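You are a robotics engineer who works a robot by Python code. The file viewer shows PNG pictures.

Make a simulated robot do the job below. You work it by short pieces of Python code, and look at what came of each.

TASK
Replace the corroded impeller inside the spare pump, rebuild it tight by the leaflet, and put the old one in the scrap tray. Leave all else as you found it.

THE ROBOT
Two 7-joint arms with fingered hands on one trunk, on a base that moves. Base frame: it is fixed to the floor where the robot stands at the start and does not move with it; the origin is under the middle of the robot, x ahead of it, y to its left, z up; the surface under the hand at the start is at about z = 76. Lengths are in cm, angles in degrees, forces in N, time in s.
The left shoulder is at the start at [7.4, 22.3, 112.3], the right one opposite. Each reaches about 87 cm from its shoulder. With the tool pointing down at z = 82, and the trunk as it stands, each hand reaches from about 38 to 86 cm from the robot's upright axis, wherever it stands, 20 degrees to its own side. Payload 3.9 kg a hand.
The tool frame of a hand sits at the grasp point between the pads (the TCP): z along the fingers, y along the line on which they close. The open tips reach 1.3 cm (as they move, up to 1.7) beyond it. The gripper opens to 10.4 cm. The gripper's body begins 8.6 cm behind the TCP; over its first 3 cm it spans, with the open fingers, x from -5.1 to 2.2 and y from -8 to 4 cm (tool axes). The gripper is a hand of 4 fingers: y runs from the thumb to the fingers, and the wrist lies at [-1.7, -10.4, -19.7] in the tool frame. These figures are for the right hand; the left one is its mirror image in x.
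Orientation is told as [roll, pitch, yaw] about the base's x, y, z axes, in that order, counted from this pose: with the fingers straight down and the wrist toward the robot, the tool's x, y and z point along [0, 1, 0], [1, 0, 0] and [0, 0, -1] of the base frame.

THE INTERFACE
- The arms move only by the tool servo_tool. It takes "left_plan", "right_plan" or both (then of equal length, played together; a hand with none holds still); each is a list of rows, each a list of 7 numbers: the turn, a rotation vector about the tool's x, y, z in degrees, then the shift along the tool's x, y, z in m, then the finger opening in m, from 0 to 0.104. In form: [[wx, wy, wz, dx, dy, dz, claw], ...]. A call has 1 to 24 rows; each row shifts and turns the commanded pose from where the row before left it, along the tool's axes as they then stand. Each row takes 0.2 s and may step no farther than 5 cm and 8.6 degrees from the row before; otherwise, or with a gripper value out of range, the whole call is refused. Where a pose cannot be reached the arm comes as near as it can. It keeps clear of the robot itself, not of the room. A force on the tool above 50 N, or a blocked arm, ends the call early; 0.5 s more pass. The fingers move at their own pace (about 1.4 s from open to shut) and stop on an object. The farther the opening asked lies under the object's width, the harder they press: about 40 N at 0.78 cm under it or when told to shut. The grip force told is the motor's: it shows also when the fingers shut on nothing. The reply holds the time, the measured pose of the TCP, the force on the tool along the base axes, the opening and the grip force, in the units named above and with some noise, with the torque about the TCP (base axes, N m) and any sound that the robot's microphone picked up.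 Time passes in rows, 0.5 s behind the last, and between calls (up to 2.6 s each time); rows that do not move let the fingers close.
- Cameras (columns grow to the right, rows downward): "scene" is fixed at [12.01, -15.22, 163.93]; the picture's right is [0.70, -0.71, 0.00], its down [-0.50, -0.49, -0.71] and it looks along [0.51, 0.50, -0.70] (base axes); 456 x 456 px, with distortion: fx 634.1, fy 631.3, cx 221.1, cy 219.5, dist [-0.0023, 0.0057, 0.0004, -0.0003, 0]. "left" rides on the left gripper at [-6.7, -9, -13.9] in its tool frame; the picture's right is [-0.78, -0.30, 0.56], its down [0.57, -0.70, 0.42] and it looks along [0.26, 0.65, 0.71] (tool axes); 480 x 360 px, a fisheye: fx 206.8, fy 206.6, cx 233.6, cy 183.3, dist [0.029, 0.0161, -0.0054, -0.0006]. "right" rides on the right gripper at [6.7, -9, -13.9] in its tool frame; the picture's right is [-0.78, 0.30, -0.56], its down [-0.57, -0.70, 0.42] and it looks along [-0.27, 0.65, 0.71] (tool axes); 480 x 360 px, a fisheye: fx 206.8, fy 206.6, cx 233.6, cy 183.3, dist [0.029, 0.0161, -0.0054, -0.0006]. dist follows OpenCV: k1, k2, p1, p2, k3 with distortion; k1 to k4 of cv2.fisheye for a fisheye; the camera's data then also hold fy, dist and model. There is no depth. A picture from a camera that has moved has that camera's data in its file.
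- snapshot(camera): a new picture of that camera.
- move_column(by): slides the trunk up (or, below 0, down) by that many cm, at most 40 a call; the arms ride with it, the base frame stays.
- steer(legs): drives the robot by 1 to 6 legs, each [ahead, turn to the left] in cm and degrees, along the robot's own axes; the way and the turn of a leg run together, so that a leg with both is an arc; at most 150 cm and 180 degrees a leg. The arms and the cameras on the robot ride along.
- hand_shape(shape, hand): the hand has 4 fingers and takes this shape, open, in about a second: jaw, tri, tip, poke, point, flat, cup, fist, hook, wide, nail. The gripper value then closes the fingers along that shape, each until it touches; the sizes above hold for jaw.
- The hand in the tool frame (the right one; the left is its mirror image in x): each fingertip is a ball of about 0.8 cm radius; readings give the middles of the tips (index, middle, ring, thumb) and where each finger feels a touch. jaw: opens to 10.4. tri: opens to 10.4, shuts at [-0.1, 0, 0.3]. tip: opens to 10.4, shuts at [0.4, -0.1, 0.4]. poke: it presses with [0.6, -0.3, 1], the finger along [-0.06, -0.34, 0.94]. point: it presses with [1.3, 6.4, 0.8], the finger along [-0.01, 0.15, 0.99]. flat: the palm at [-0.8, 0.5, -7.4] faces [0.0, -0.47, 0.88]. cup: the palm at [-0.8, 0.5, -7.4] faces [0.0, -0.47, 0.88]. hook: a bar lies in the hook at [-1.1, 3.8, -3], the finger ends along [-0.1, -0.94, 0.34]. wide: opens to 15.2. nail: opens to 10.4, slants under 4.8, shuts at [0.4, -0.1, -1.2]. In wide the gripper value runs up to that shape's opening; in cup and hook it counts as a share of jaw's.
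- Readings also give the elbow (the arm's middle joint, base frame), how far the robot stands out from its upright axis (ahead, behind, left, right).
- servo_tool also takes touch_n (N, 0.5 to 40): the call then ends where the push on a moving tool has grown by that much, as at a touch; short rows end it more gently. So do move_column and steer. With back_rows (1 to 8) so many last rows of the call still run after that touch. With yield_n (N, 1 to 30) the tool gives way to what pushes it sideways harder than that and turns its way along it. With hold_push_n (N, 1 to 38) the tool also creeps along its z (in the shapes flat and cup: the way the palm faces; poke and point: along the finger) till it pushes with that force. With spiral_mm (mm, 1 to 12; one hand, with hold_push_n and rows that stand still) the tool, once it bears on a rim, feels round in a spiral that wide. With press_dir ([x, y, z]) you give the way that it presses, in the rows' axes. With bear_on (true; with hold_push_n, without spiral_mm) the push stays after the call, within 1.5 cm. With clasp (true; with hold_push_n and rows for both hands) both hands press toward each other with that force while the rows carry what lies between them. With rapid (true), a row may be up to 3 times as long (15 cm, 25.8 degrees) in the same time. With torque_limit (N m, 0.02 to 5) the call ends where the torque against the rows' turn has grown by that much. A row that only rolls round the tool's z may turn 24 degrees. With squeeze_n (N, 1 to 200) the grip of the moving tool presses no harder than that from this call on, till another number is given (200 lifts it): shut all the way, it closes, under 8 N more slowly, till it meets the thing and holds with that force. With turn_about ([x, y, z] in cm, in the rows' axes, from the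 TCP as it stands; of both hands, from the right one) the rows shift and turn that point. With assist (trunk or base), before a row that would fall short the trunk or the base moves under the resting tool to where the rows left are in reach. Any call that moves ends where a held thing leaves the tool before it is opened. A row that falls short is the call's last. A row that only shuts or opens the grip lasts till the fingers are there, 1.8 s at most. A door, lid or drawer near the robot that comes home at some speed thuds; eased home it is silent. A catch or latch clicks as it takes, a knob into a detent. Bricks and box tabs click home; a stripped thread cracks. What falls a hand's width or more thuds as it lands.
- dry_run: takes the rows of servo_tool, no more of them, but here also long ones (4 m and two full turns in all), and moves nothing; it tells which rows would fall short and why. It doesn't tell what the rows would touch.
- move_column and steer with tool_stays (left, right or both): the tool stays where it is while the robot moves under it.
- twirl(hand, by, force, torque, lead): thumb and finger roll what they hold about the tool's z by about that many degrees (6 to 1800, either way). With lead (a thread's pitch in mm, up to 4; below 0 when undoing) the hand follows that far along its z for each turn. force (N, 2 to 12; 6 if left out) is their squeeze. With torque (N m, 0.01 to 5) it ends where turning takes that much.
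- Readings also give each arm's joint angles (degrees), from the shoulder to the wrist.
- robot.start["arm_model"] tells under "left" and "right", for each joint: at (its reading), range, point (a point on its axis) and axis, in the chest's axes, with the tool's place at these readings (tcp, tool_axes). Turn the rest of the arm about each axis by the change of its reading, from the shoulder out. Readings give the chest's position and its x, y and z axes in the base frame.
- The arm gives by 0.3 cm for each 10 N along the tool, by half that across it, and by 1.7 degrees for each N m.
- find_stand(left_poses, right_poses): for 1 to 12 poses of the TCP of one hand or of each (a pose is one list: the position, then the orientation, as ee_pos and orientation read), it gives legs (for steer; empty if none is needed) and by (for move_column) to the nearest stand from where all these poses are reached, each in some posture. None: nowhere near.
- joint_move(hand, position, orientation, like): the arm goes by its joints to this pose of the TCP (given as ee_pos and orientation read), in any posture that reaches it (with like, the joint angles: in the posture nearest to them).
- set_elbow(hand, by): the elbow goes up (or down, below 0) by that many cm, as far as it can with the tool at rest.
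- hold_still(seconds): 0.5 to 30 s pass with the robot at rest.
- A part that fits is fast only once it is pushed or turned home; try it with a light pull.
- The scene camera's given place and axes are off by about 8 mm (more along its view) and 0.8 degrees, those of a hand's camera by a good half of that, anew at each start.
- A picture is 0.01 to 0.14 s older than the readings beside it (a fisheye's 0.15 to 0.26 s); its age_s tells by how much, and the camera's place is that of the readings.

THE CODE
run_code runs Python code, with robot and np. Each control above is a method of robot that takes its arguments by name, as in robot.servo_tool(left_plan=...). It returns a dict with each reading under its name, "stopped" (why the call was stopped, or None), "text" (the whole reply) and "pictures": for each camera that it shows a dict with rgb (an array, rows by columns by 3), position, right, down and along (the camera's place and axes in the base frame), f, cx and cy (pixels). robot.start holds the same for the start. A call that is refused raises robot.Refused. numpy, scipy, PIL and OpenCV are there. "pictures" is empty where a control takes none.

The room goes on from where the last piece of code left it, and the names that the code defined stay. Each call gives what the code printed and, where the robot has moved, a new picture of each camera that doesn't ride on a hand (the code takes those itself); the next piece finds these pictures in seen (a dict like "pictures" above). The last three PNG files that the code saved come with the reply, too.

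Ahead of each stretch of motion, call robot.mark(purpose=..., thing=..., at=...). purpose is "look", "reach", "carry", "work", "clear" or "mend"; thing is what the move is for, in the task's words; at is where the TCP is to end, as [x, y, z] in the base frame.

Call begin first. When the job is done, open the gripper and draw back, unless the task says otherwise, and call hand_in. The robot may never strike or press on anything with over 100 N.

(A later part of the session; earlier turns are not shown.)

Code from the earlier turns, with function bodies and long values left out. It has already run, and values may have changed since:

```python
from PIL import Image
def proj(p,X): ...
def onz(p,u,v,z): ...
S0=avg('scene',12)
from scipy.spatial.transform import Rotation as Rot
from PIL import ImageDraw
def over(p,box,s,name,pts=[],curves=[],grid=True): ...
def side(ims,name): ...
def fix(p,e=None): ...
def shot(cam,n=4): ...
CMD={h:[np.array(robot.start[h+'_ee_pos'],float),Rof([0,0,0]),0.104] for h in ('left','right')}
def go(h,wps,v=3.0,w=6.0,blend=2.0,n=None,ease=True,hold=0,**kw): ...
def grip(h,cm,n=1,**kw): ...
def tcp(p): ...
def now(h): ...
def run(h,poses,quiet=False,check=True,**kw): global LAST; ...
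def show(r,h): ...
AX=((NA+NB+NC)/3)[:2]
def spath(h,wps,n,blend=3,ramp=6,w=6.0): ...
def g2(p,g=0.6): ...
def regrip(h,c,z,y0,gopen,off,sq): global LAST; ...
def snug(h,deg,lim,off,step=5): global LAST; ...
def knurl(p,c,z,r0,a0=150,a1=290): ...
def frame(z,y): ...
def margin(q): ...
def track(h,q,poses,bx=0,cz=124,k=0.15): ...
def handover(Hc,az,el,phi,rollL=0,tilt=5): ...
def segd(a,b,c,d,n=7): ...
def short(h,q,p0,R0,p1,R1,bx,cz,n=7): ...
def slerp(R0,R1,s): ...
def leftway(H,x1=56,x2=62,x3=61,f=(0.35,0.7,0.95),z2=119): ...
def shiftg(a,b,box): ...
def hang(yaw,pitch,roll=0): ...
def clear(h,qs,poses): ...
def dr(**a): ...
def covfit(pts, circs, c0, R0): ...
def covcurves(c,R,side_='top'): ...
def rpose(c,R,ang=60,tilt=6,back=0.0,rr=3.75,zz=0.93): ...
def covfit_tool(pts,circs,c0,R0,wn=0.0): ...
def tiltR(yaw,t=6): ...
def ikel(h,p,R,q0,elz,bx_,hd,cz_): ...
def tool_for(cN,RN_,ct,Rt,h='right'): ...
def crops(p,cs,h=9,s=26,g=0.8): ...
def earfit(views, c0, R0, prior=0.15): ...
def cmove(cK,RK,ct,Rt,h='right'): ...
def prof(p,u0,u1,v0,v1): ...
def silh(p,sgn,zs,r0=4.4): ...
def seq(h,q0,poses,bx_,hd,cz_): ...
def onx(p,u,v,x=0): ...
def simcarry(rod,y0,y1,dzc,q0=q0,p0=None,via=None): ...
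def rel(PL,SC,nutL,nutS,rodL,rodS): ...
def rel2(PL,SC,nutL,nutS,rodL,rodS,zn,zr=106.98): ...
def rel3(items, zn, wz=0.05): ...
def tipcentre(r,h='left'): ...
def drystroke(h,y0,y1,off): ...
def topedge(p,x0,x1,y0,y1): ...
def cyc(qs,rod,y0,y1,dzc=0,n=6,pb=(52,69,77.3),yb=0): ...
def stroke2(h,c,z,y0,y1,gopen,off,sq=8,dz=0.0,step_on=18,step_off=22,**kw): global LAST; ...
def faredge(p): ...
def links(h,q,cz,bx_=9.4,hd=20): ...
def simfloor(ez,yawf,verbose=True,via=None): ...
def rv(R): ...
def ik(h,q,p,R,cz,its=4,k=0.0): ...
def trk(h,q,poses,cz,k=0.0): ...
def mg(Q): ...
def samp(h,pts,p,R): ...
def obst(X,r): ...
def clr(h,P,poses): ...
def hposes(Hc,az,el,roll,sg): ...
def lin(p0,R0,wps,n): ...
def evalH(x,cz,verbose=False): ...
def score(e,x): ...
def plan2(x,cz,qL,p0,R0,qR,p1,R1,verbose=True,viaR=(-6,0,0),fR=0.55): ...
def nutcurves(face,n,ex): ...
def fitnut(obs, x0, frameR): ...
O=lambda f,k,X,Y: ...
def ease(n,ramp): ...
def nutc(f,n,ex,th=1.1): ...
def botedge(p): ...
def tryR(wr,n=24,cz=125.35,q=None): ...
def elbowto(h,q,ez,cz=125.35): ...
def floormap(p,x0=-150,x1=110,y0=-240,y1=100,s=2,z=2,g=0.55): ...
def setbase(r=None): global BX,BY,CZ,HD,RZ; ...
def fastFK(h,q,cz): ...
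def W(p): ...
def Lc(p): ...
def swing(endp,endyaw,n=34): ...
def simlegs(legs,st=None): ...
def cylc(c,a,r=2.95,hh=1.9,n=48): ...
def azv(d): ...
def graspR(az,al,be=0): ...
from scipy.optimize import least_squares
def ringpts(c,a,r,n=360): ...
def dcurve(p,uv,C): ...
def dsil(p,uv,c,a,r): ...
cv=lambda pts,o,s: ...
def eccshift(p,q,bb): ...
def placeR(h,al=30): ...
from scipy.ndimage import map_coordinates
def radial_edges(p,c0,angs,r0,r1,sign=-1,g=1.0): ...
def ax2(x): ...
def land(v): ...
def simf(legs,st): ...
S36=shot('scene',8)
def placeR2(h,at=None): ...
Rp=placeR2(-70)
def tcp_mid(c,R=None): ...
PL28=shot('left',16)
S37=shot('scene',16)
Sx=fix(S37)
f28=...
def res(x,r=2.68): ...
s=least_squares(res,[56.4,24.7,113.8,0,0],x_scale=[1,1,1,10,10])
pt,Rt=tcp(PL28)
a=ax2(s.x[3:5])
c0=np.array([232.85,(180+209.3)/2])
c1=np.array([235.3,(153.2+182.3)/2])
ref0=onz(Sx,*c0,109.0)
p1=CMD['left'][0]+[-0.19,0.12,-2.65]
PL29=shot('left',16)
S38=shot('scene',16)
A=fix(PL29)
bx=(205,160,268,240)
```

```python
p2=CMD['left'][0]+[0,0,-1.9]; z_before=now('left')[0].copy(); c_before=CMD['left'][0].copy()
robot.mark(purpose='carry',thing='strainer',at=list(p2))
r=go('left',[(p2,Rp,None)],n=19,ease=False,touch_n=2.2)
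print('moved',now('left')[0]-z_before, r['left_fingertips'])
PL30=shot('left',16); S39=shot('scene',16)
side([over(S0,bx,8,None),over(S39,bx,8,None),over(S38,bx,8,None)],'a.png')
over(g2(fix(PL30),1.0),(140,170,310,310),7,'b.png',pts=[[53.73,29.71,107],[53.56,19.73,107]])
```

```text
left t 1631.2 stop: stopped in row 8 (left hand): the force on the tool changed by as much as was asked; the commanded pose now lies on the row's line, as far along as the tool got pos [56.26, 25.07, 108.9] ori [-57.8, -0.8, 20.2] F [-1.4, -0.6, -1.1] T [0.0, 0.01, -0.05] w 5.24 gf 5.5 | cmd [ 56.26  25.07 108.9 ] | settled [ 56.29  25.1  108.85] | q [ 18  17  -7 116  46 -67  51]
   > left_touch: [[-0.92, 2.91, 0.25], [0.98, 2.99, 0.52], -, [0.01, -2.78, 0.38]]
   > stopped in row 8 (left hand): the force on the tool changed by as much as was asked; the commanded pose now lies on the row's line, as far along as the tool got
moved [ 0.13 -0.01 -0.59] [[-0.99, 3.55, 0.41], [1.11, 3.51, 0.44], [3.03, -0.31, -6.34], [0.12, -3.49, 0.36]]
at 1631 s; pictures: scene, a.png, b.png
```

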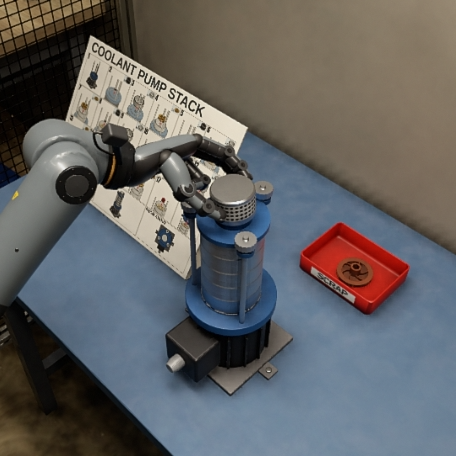

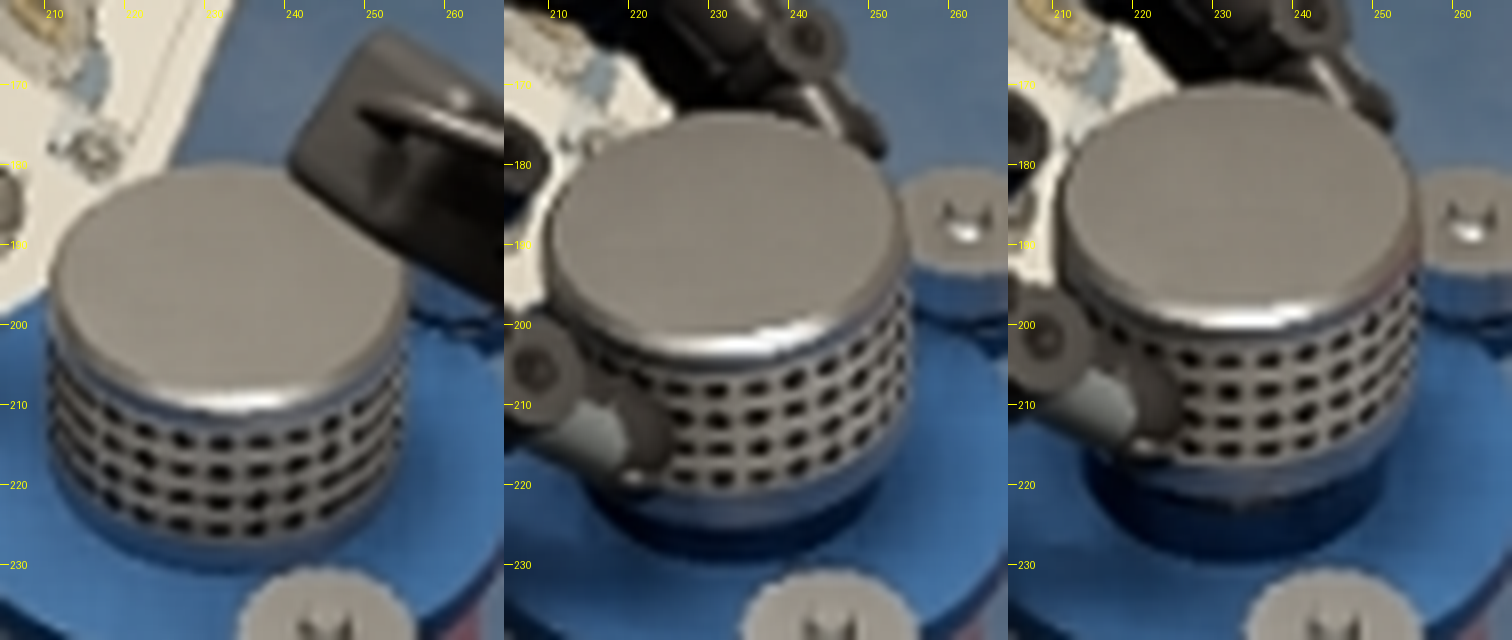

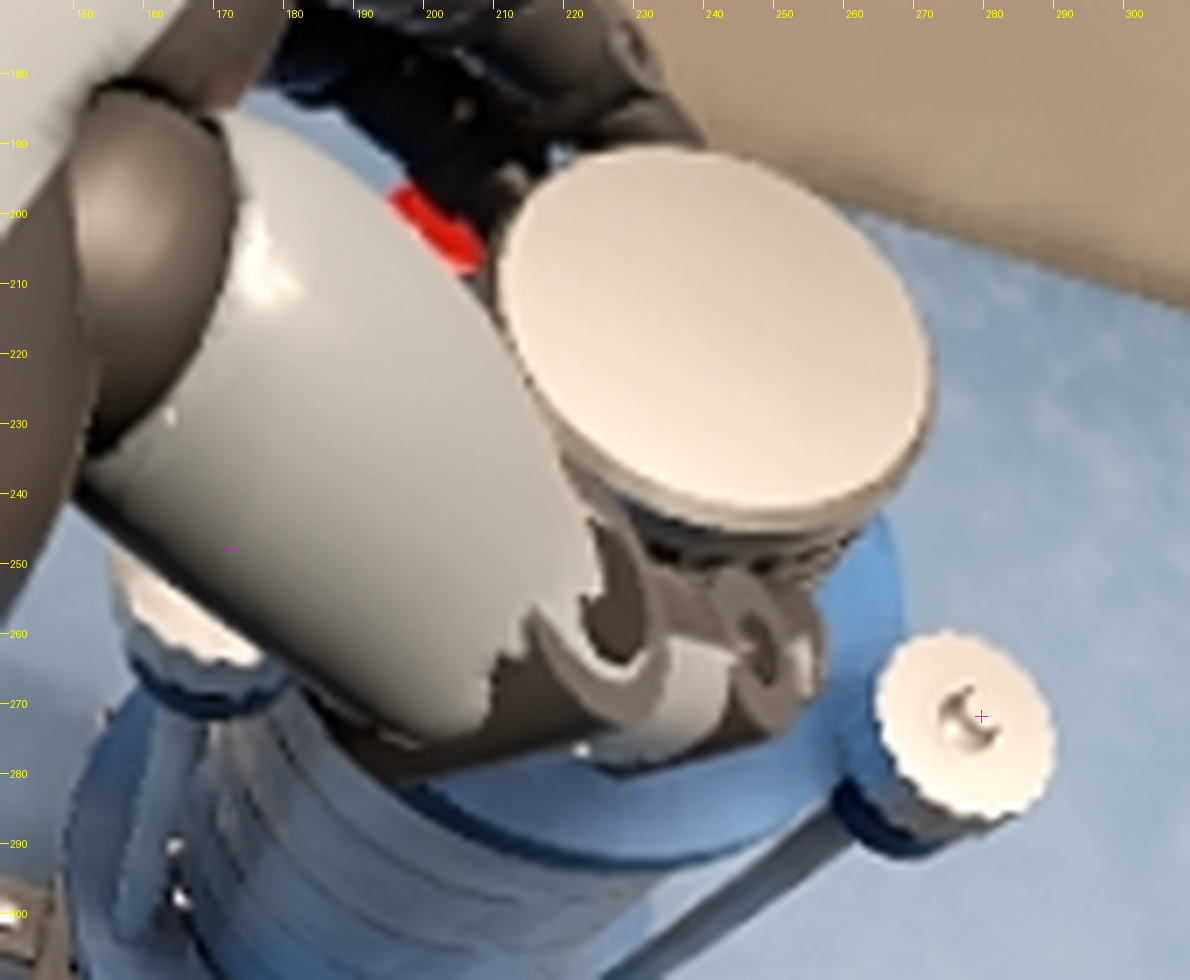

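```python
def face_edges(p,c0,angs,R0,half=4.0,g=1.0):
    # strongest colour step near a predicted outline
    im=g2(p,g)['rgb'].astype(float); out=[]
    for t,r0 in zip(np.radians(angs),R0):
        rr=np.arange(r0-half,r0+half,0.1); v=np.stack([map_coordinates(im[:,:,k],[c0[1]+rr*np.sin(t),c0[0]+rr*np.cos(t)],order=3) for k in range(3)],1)
        gd=np.linalg.norm(v[6:]-v[:-6],axis=1); 
        pk=[i for i in range(1,len(gd)-1) if gd[i]>=gd[i-1] and gd[i]>=gd[i+1] and gd[i]>0.45*gd.max()]
        i=(pk[0] if pk else gd.argmax())+3; out.append([c0[0]+rr[i]*np.cos(t),c0[1]+rr[i]*np.sin(t)])
    return np.array(out)
def fitface(p,x0,r=2.73,its=2,half=3.5):
    A=fix(p); x=np.array(x0,float)
    for it in range(its):
        q=proj(A,ringpts(x[:3],ax2(x[3:5]),r,49)[:-1]); c0=q.mean(0); d=q-c0
        E=face_edges(p,c0,np.degrees(np.arctan2(d[:,1],d[:,0])),np.linalg.norm(d,axis=1),half if it==0 else 2.0)
        s=least_squares(lambda x: dcurve(A,E,ringpts(x[:3],ax2(x[3:5]),r)),x,x_scale=[1,1,1,10,10],loss='soft_l1',f_scale=0.25); x=s.x
    return x,E,np.median(np.abs(s.fun))
ims=[]
for p,z in ((PL28,113.5),(PL29,110.9),(PL30,110.3)):
    pt,Rt=tcp(p); x0=[*(pt+Rt@[-1.52,0.17,-0.46]),0,0]
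    x,E,e=fitface(p,x0); a=ax2(x[3:5]); print('top',x[:3],'axis',a.round(3),'rim',x[:3]+3.85*a,'err',round(e,2),'axis tool',(Rt.T@a).round(3))
    im=over(fix(p),(203,182,283,254),7,None,curves=[ringpts(x[:3],a,2.73,40)]); d=ImageDraw.Draw(im)
    for u,v in (E-[203,182]+.5)*7: d.ellipse([u-2,v-2,u+2,v+2],fill=(255,0,0))
    ims.append(im)
side(ims,'a.png')
print('NB by hand cam',onz(fix(PL29),275.6,273.8,107)[:2]-[53.56,19.73],onz(fix(PL30),279.0,271.8,107)[:2]-[53.56,19.73])
X30=x
side([over(fix(S39),bx,10,None,curves=[ringpts(x[:3],a,2.73,40),ringpts(x[:3]+3.85*a,a,2.96,40)]),over(fix(S0),bx,10,None,curves=[ringpts([*AX[:2],109],[0,0,-1.],2.73,40),ringpts([*AX[:2],105.15],[0,0,-1.],2.96,40)])],'b.png')
```

```text
top [ 56.71  24.61 113.57] axis [-0.   -0.02 -1.  ] rim [ 56.7   24.52 109.72] err 0.12 axis tool [ 0.83 -0.02  0.55]
top [ 56.52  24.8  110.94] axis [-0.   -0.03 -1.  ] rim [ 56.52  24.7  107.09] err 0.15 axis tool [ 0.83 -0.03  0.55]
top [ 56.49  24.91 110.33] axis [ 0.03 -0.05 -1.  ] rim [ 56.61  24.71 106.48] err 0.11 axis tool [ 0.81 -0.    0.58]
NB by hand cam [-0.07  0.11] [-0.    0.08]
at 1631 s; pictures: a.png, b.png
```

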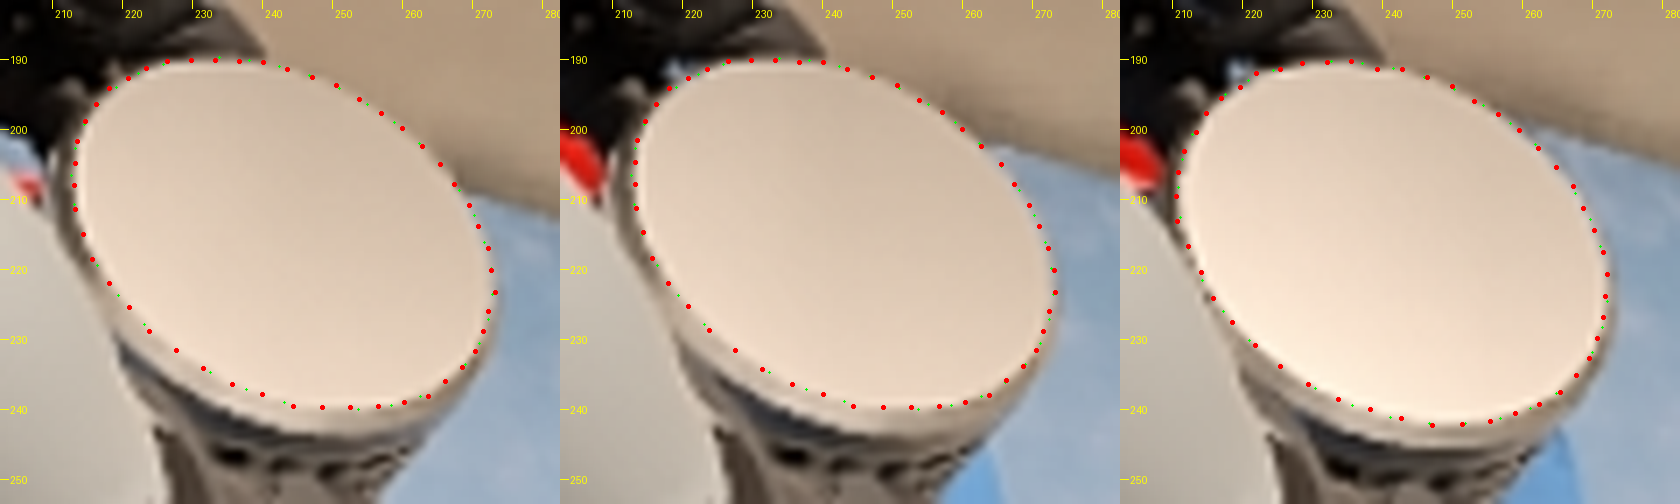

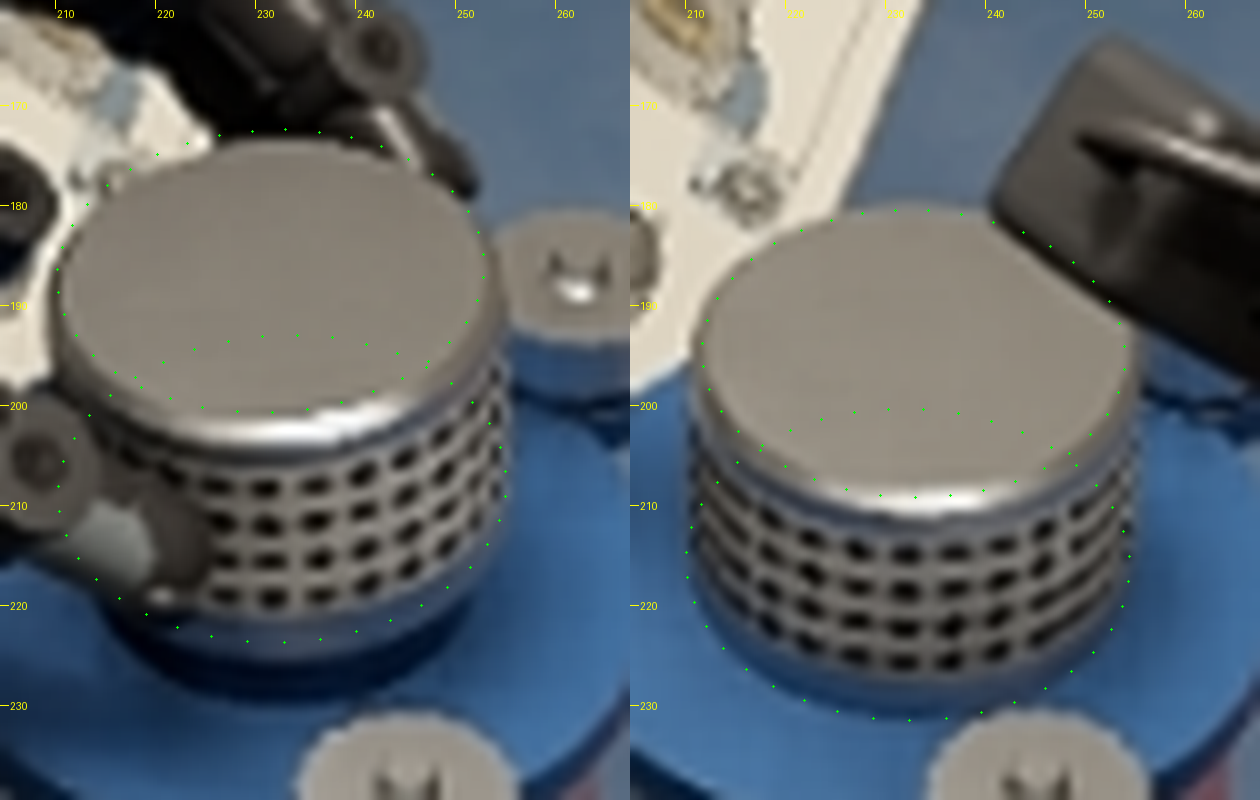

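```python
r=robot.hold_still(seconds=1.0); LAST=r; show(r,'left'); print(r['left_fingertips'])
print([k for k in r.keys() if 'mean' in k])
print(now('left')[0],CMD['left'][0])
```

```text
left t 1632.2 stop: None pos [56.29, 25.08, 108.93] ori [-57.8, -0.9, 20.1] F [-1.0, -1.3, -1.0] T [0.01, 0.01, -0.06] w 5.3 gf 6.1 | cmd [ 56.26  25.07 108.9 ] | settled [ 56.32  25.1  108.88] | q [ 18  17  -7 116  46 -67  51]
   > left_mean force: [-1.58, -0.57, -1.27]
   > left_touch: [[-0.89, 3.01, 0.28], [1.05, 2.89, 0.5], -, [-0.16, -2.75, 0.35]]
[[-0.94, 3.53, 0.43], [1.11, 3.51, 0.44], [3.03, -0.31, -6.34], [-0.03, -3.57, 0.3]]
['left_mean force', 'right_mean force']
[ 56.32  25.1  108.88] [ 56.26  25.07 108.9 ]
at 1632 s; pictures: scene
```

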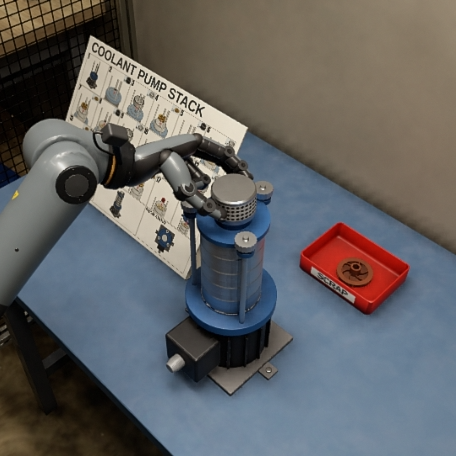

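```python
a=ax2(X30[3:5]); rim=X30[:3]+3.85*a; v=np.cross(a,[0,0,-1.])*0.85; dR=Rot.from_rotvec(v).as_matrix(); print(np.degrees(v))
p0,R0=CMD['left'][0].copy(),CMD['left'][1].copy(); act=now('left')[0]
sh=dR@(act-rim)+rim-act+np.array([-0.07,-0.03,0]); print(sh)
R1=dR@R0; z_before=act.copy()
ps=[(p0+sh*t+[0,0,-0.1*t],slerp(R0,R1,t),0.0) for t in (0.25,0.5,0.75,1.0)]+[(p0+sh+[0,0,-0.1-0.08*i],R1,0.0) for i in range(1,14)]
robot.mark(purpose='work',thing='strainer',at=list(ps[-1][0]))
r=run('left',ps,touch_n=3.0)
print('moved',now('left')[0]-z_before, r['left_fingertips'])
PL31=shot('left',16); S40=shot('scene',16)
pt,Rt=tcp(PL31); x,E,e=fitface(PL31,[*(pt+Rt@[-1.52,0.1,-0.5]),0,0]); a=ax2(x[3:5]); print('top',x[:3],'axis',a.round(3),'rim',x[:3]+3.85*a,'err',round(e,2),'axis tool',(Rt.T@a).round(3)); X31=x
side([over(S0,bx,8,None),over(S40,bx,8,None),over(S39,bx,8,None)],'a.png')
```

```text
[2.46 1.52 0.  ]
[-0.01 -0.13  0.02]
left t 1635.9 stop: None pos [56.28, 25.06, 107.73] ori [-55.1, -0.2, 20.1] F [-0.1, 1.1, 1.8] T [0.0, -0.01, 0.01] w 5.3 gf 5.8 | cmd [ 56.25  24.94 107.78] | settled [ 56.24  25.03 107.75] | q [ 18  18  -8 115  44 -67  51]
   > left_touch: [[-0.85, 3.14, 0.3], [1.01, 3.0, 0.47], -, [-0.09, -2.78, 0.37]]
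moved [-0.09 -0.08 -1.13] [[-0.94, 3.53, 0.43], [1.11, 3.51, 0.44], [3.03, -0.31, -6.34], [-0.01, -3.37, 0.36]]
top [ 56.59  24.64 109.22] axis [-0.02 -0.   -1.  ] rim [ 56.51  24.63 105.37] err 0.16 axis tool [ 0.82 -0.02  0.57]
at 1636 s; pictures: scene, a.png
```

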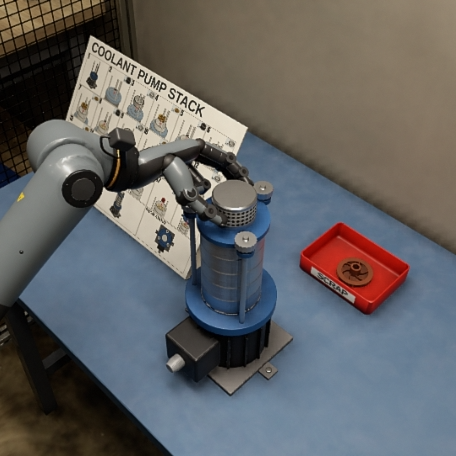

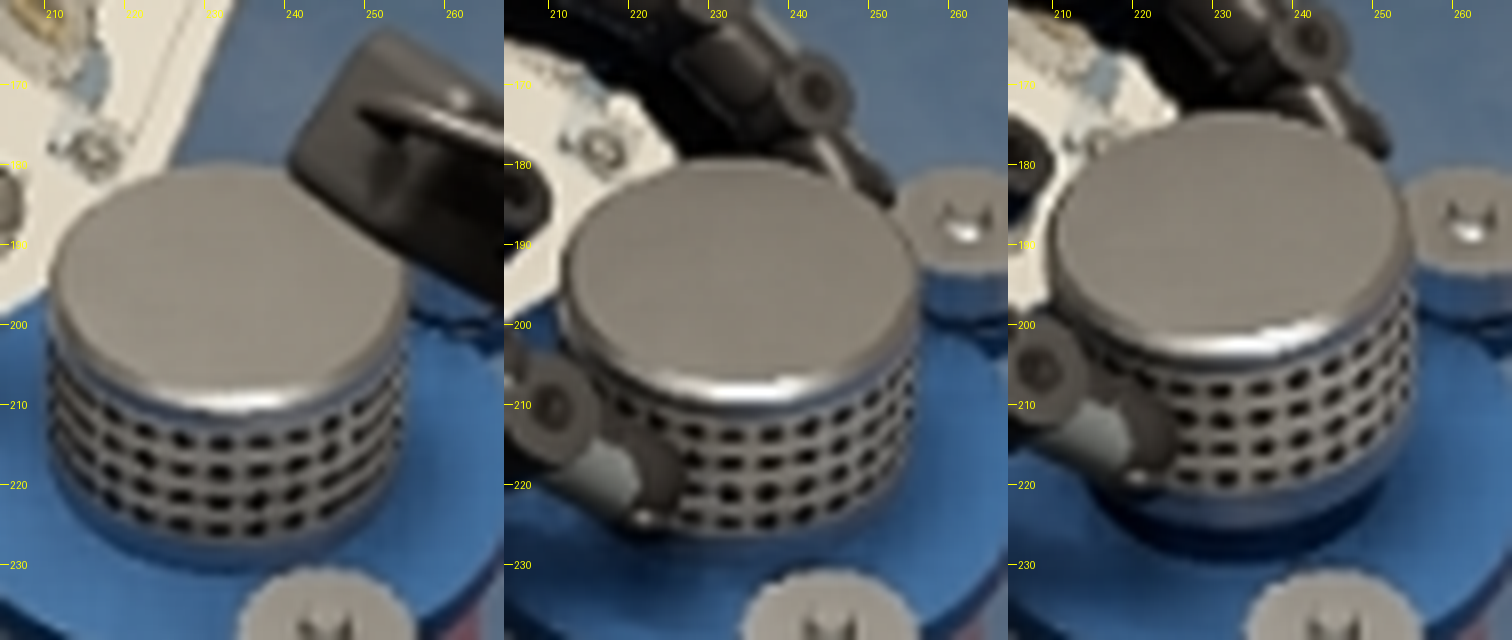

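```python
robot.mark(purpose='work',thing='strainer',at=list(CMD['left'][0]+[0,0,-0.3]))
z_before=now('left')[0].copy()
r=grip('left',0,n=2,squeeze_n=20)
p0,R1=CMD['left'][0].copy(),CMD['left'][1].copy()
ps=[(p0+[0,0.04*min(1,i/3),-0.06*i],R1,0.0) for i in range(1,11)]
r=run('left',ps,touch_n=12.0); print(r['text'])
print('moved',now('left')[0]-z_before)
PL32=shot('left',16); S41=shot('scene',16)
pt,Rt=tcp(PL32); x,E,e=fitface(PL32,[*(pt+Rt@[-1.52,0.1,-0.5]),0,0]); a=ax2(x[3:5]); print('top',x[:3],'axis',a.round(3),'rim',x[:3]+3.85*a,'err',round(e,2))
side([over(S0,bx,8,None),over(S41,bx,8,None),over(S40,bx,8,None)],'a.png')
```

```text
left t 1636.7 stop: None pos [56.27, 25.06, 107.72] ori [-55.0, -0.1, 20.1] F [-0.9, 0.6, 2.2] T [0.02, -0.02, -0.05] w 4.88 gf 20.0 | cmd [ 56.25  24.94 107.78] | settled [ 56.23  25.02 107.74] | q [ 18  18  -8 115  44 -68  51]
   > left_mean force: [-0.56, 0.11, 2.53]
   > left_touch: [[-0.98, 3.08, 0.3], [1.06, 2.98, 0.47], -, [-0.02, -2.7, 0.4]]
left t 1638.4 stop: stopped in row 6 (left hand): the force on the tool changed by as much as was asked; the commanded pose now lies on the row's line, as far along as the tool got pos [55.98, 25.43, 107.72] ori [-54.1, -0.3, 19.9] F [-0.5, 6.8, 4.0] T [0.23, 0.21, -0.18] w 4.41 gf 20.4 | cmd [ 55.98  25.43 107.72] | settled [ 55.97  25.47 107.67] | q [ 18  18  -8 115  44 -68  51]
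   > heard: snap
   > stopped in row 6 (left hand): the force on the tool changed by as much as was asked; the commanded pose now lies on the row's line, as far along as the tool got
time: 1638.4
left_ee_pos: [55.98, 25.43, 107.72]
left_orientation: [-54.1, -0.3, 19.9]
left_wrist_force: [-0.5, 6.8, 4.0]
left_wrist_torque: [0.23, 0.21, -0.18]
left_grip_width: 4.41
left_gripper_force: 20.4
left_shape: tri
left_fingertips: [[-1.02, 3.22, 0.36], [1.08, 3.06, 0.26], [2.99, -0.41, -6.49], [0.19, -2.99, 0.18]]
left_joint angles: [18.5, 18.5, -8.1, 115.3, 44.3, -68.0, 50.7]
left_elbow: [10.16, 34.89, 99.98]
right_ee_pos: [41.93, -24.25, 83.99]
right_orientation: [-0.2, -0.1, 31.5]
right_wrist_force: [0.7, 0.1, 0.3]
right_wrist_torque: [-0.01, -0.03, 0.0]
right_grip_width: 7.45
right_gripper_force: 0.0
right_shape: tri
right_fingertips: [[1.07, 4.48, 0.31], [-1.12, 4.47, 0.32], [-3.0, -0.65, -5.33], [0.02, -4.73, 0.24]]
right_joint angles: [-40.2, 25.5, 7.7, 134.4, 38.0, -58.4, -15.8]
right_elbow: [-0.81, -34.79, 104.57]
left joints allow a turn about the tool's z of: [200.0, -130.0]
trunk travel left (down, up): [-70.8, 23.2]
robot x, y, heading: [-0.01, 0.28, 16.5]
stands out: [67.5, 24.0, 37.0, 44.0]
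chest position: [-0.28, 0.6, 125.38]
chest axes: [[0.9597, 0.281, 0.0003], [-0.281, 0.9597, -0.001], [-0.0005, 0.0009, 1.0]]
heard: snap
stopped in row 6 (left hand): the force on the tool changed by as much as was asked; the commanded pose now lies on the row's line, as far along as the tool got
moved [-0.27  0.45 -0.08]
top [ 56.11  24.93 109.37] axis [ 0.03 -0.06 -1.  ] rim [ 56.23  24.69 105.53] err 0.24
at 1639 s; pictures: scene, a.png
```

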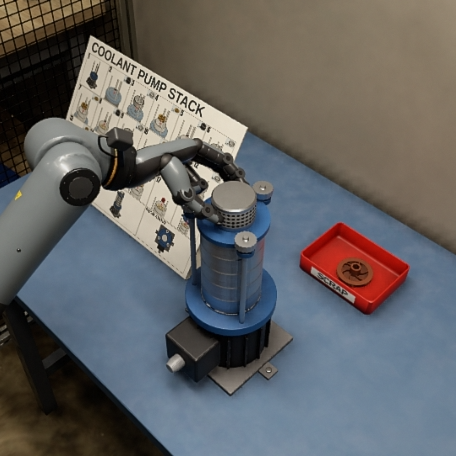

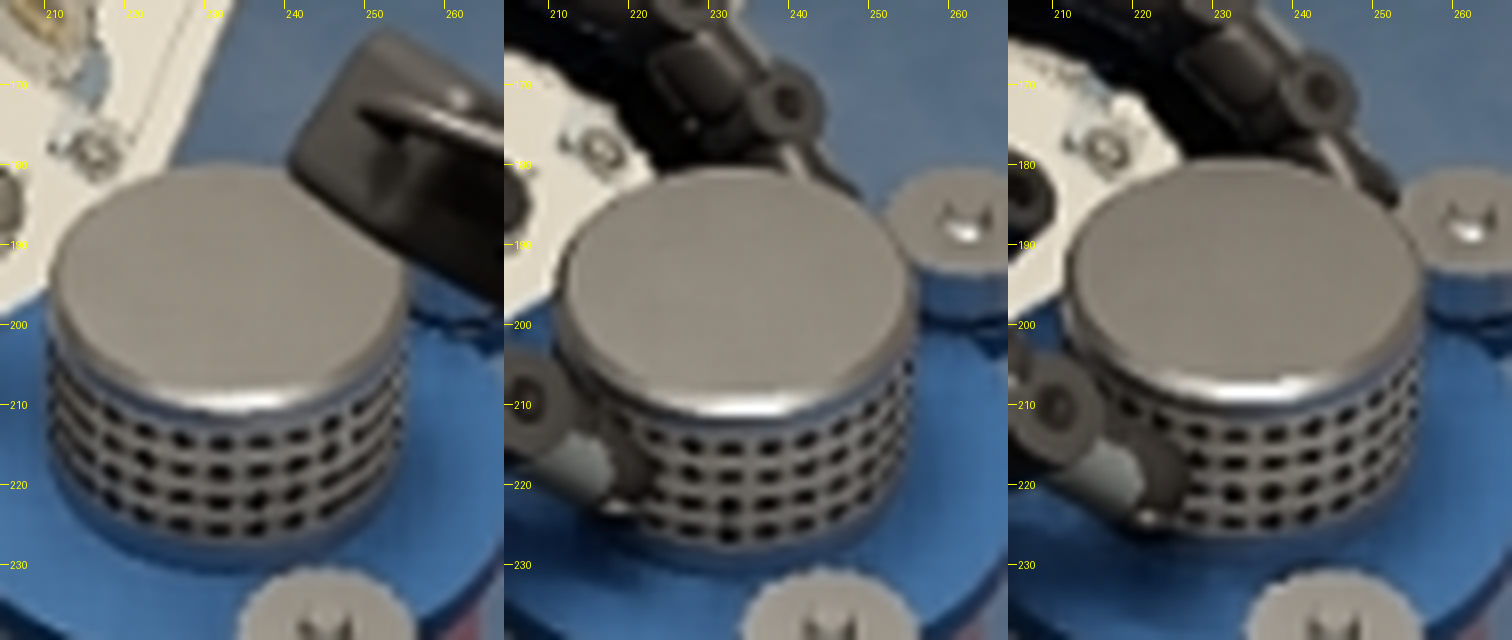

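```python
robot.mark(purpose='work',thing='strainer (light pull to check the fit)',at=list(CMD['left'][0]+[0,0,0.3]))
z_before=now('left')[0].copy()
p0,R1=CMD['left'][0].copy(),CMD['left'][1].copy()
ps=[(p0,R1,0.0)]+[(p0+[0,0,0.05*i],R1,0.0) for i in range(1,7)]+[(p0+[0,0,0.3],R1,0.0)]*3
r=run('left',ps,squeeze_n=6); print(r['left_fingertips'])
print('moved',now('left')[0]-z_before)
PL33=shot('left',16); S42=shot('scene',16)
side([over(S0,bx,8,None),over(S42,bx,8,None),over(S41,bx,8,None)],'a.png')
print(eccshift(S41,S42,(226,178,252,228)),eccshift(S0,S42,(226,196,240,214)))
```

```text
left t 1640.8 stop: None pos [56.1, 25.4, 107.64] ori [-54.5, 0.0, 20.0] F [-2.3, 4.7, -1.2] T [0.07, 0.07, 0.01] w 4.53 gf 5.9 | cmd [ 55.98  25.43 108.02] | settled [ 56.14  25.5  107.63] | q [ 19  18  -8 115  44 -68  51]
   > left_mean force: [-1.43, 4.71, -1.97]
   > left_touch: [[-0.92, 2.84, 0.33], [0.74, 2.91, 1.11], -, [0.25, -2.74, 0.28]]
[[-1.01, 3.19, 0.49], [1.13, 3.01, 0.4], [2.99, -0.41, -6.49], [0.2, -3.12, 0.23]]
moved [ 0.14 -0.02 -0.07]
Traceback (most recent call last):
  File "code365", line 9, in <module>
    print(eccshift(S41,S42,(226,178,252,228)),eccshift(S0,S42,(226,196,240,214)))
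                                              ~~~~~~~~^^^^^^^^^^^^^^^^^^^^^^^^^^
  File "code350", line 3, in eccshift
    return cv2.findTransformECC(a,b_,np.eye(2,3,dtype=np.float32),cv2.MOTION_TRANSLATION)[1][:,2]
           ~~~~~~~~~~~~~~~~~~~~^^^^^^^^^^^^^^^^^^^^^^^^^^^^^^^^^^^^^^^^^^^^^^^^^^^^^^^^^^
cv2.error: OpenCV(4.12.0) /io/opencv/modules/video/src/ecc.cpp:589: error: (-7:Iterations do not converge) The algorithm stopped before its convergence. The correlation is going to be minimized. Images may be uncorrelated or non-overlapped in function 'findTransformECC'
at 1641 s; pictures: scene, a.png
```

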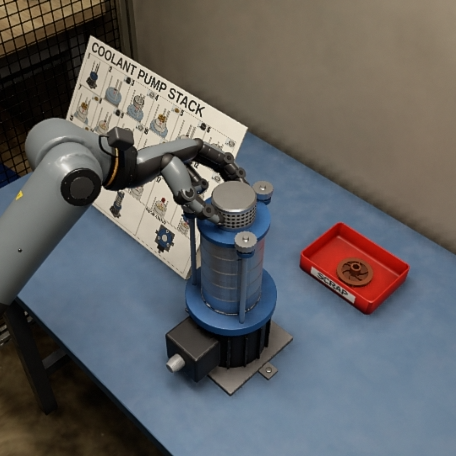

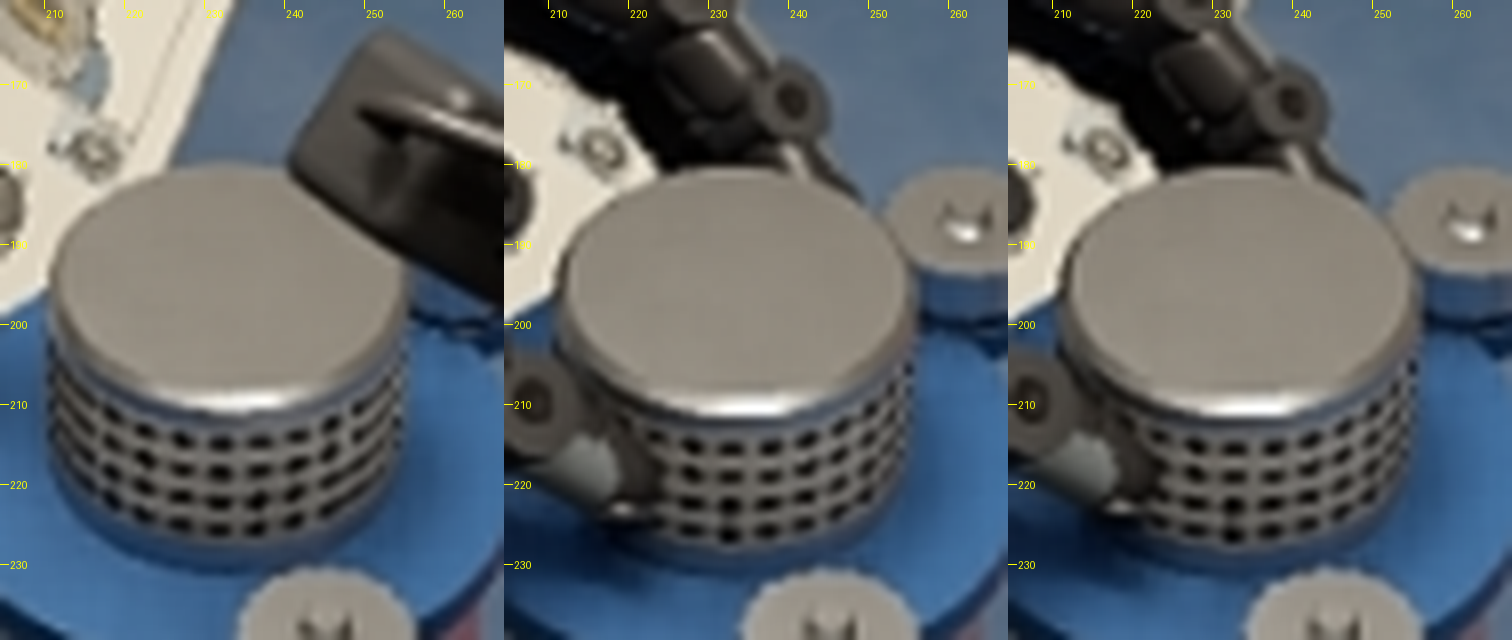

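```python
p0,R1=CMD['left'][0].copy(),CMD['left'][1].copy(); z_before=now('left')[0].copy()
d=np.array([-0.04,0.14,0.25])
ps=[(p0+d*i/4,R1,0.0) for i in range(1,5)]+[(p0+d,R1,0.0)]*3
r=run('left',ps); print(r['left_fingertips'])
print('moved',now('left')[0]-z_before)
S43=shot('scene',16)
side([over(S0,bx,8,None),over(S43,bx,8,None),over(S42,bx,8,None)],'a.png')
def hl(p):
    g=p['rgb'][204:216,229:237].astype(float).mean((1,2)); w=np.clip(g-g[:2].mean(),0,None)**2; return 204+(w*np.arange(12)).sum()/w.sum()
print([round(hl(p),2) for p in (S0,S40,S41,S42,S43)])
```

```text
left t 1642.3 stop: None pos [56.1, 25.39, 107.69] ori [-54.5, 0.4, 20.0] F [-0.7, 3.4, -4.5] T [0.03, 0.11, 0.01] w 4.53 gf 5.5 | cmd [ 55.94  25.57 108.27] | settled [ 56.18  25.37 107.63] | q [ 19  18  -8 115  44 -68  51]
   > left_mean force: [-1.12, 4.19, -4.82]
   > left_touch: [[-0.91, 2.88, 0.28], [0.77, 2.86, 1.19], -, [0.14, -2.81, 0.24]]
[[-1.01, 3.19, 0.49], [1.13, 3.01, 0.4], [2.99, -0.41, -6.49], [0.2, -3.12, 0.23]]
moved [ 0.04 -0.13 -0.  ]
[np.float64(209.58), np.float64(208.42), np.float64(210.33), np.float64(210.32), np.float64(210.3)]
at 1642 s; pictures: scene, a.png
```

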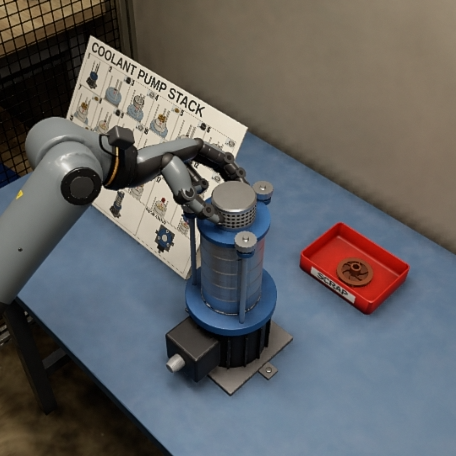

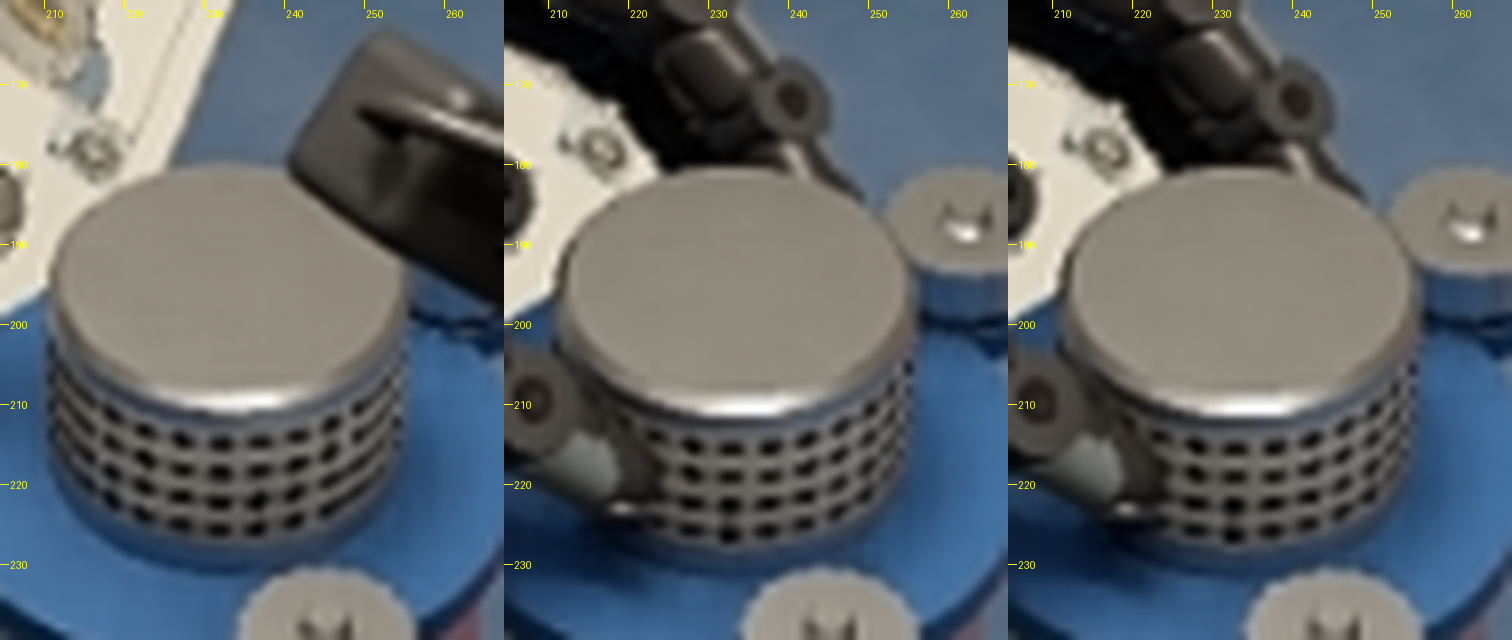

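```python
p0,R1=CMD['left'][0].copy(),CMD['left'][1].copy()
pe=np.array([33,47,113.])
robot.mark(purpose='clear',thing='strainer',at=list(pe))
pr_=np.array([56.1,25.35,107.8])
r=run('left',[(pr_,R1,0.0),(pr_,R1,0.07)])
print(r['left_fingertips'])
if not r['stopped']:
    ps=spath('left',[(pr_+[-0.8,2.2,4.5],R1,7.6),(pr_+[-7,11,7],R1,8.5),(pe,placeR(-55,35),9.0)],17,blend=3,ramp=5)
    r=run('left',ps+[ps[-1]])
S44=shot('scene',24); PL34=shot('left',16)
side([over(S0,(170,160,300,340),5,None),over(S44,(170,160,300,340),5,None)],'a.png')
Image.fromarray(S44['rgb']).resize((912,912),Image.LANCZOS).save('b.png')
Image.fromarray(g2(PL34,0.9)['rgb']).resize((1200,900),Image.LANCZOS).save('c.png')
print(hl(S44))
```

```text
left t 1644.0 stop: None pos [56.14, 24.83, 107.87] ori [-54.5, -0.2, 19.8] F [-1.9, 0.5, 5.9] T [0.24, 0.08, 0.1] w 6.99 gf 0.1 | cmd [ 56.1   25.35 107.8 ] | settled [ 56.35  24.86 107.87] | q [ 19  18  -8 115  44 -68  51]
   > left_touch: [-, -, [3.66, 0.36, -3.19], -]
[[-1.13, 4.28, 0.39], [1.12, 4.37, 0.39], [2.99, -0.8, -5.17], [-0.03, -4.33, 0.37]]
left t 1647.9 stop: None pos [33.14, 46.51, 112.66] ori [-55.6, 0.2, 34.9] F [0.5, -0.5, -0.4] T [-0.04, 0.02, 0.01] w 8.86 gf 0.1 | cmd [ 33.  47. 113.] | settled [ 33.18  46.53 112.65] | q [ -7  24  40 137  73 -86  43]
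210.28340710594884
at 1648 s; pictures: scene, a.png, b.png, c.png
```

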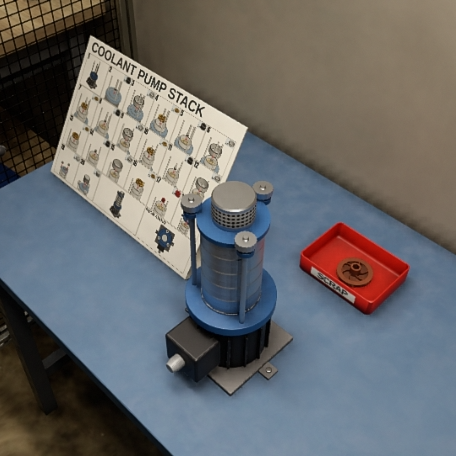

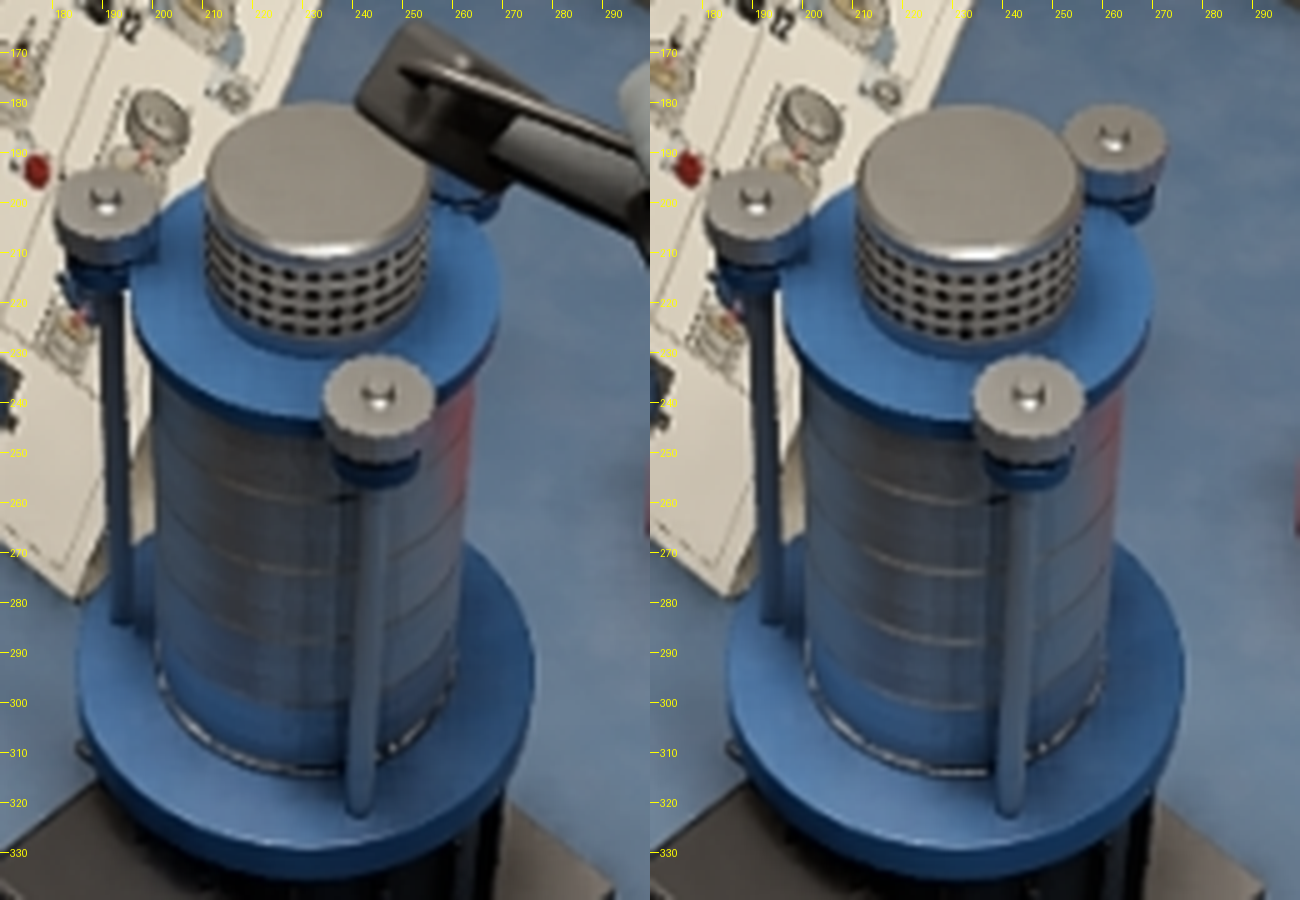

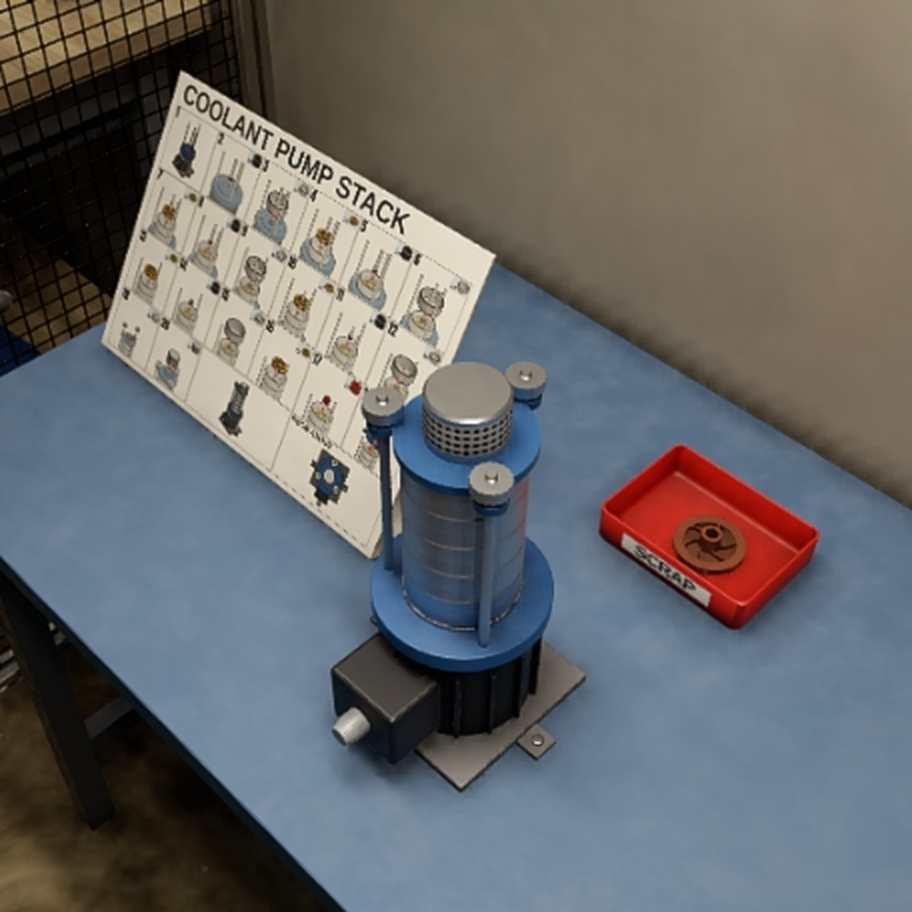

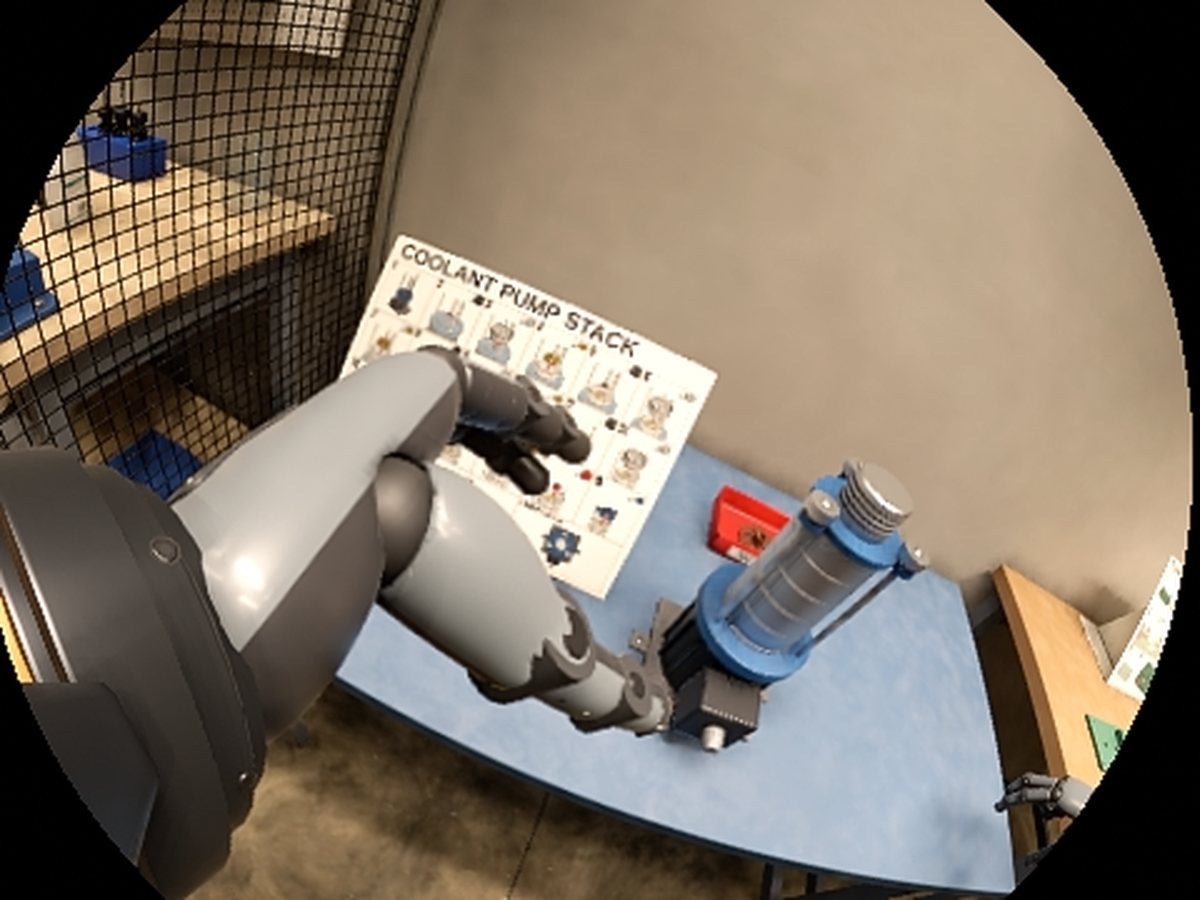

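```python
ims=[]
o=Image.new('RGB',(3*420,3*420))
for j,p in enumerate((S0,S36,S44)):
    for i,c in enumerate(((191,203),(245,241),(262,189))):
        o.paste(over(p,(c[0]-15,c[1]-15,c[0]+15,c[1]+15),14,None,grid=False),(420*j,420*i))
o.save('a.png')
d=np.abs(S44['rgb'].astype(float)-S36['rgb'].astype(float)).max(2)
side([Image.fromarray(S0['rgb']),Image.fromarray(S44['rgb']),Image.fromarray(np.clip(d*5,0,255).astype(np.uint8)).convert('RGB')],'b.png')
print(LAST['left_grip_width'],LAST['right_grip_width'],LAST['left_ee_pos'],LAST['right_ee_pos'])
```

```text
8.86 7.45 [33.14, 46.51, 112.66] [42.02, -24.39, 83.99]
at 1648 s; pictures: a.png, b.png
```

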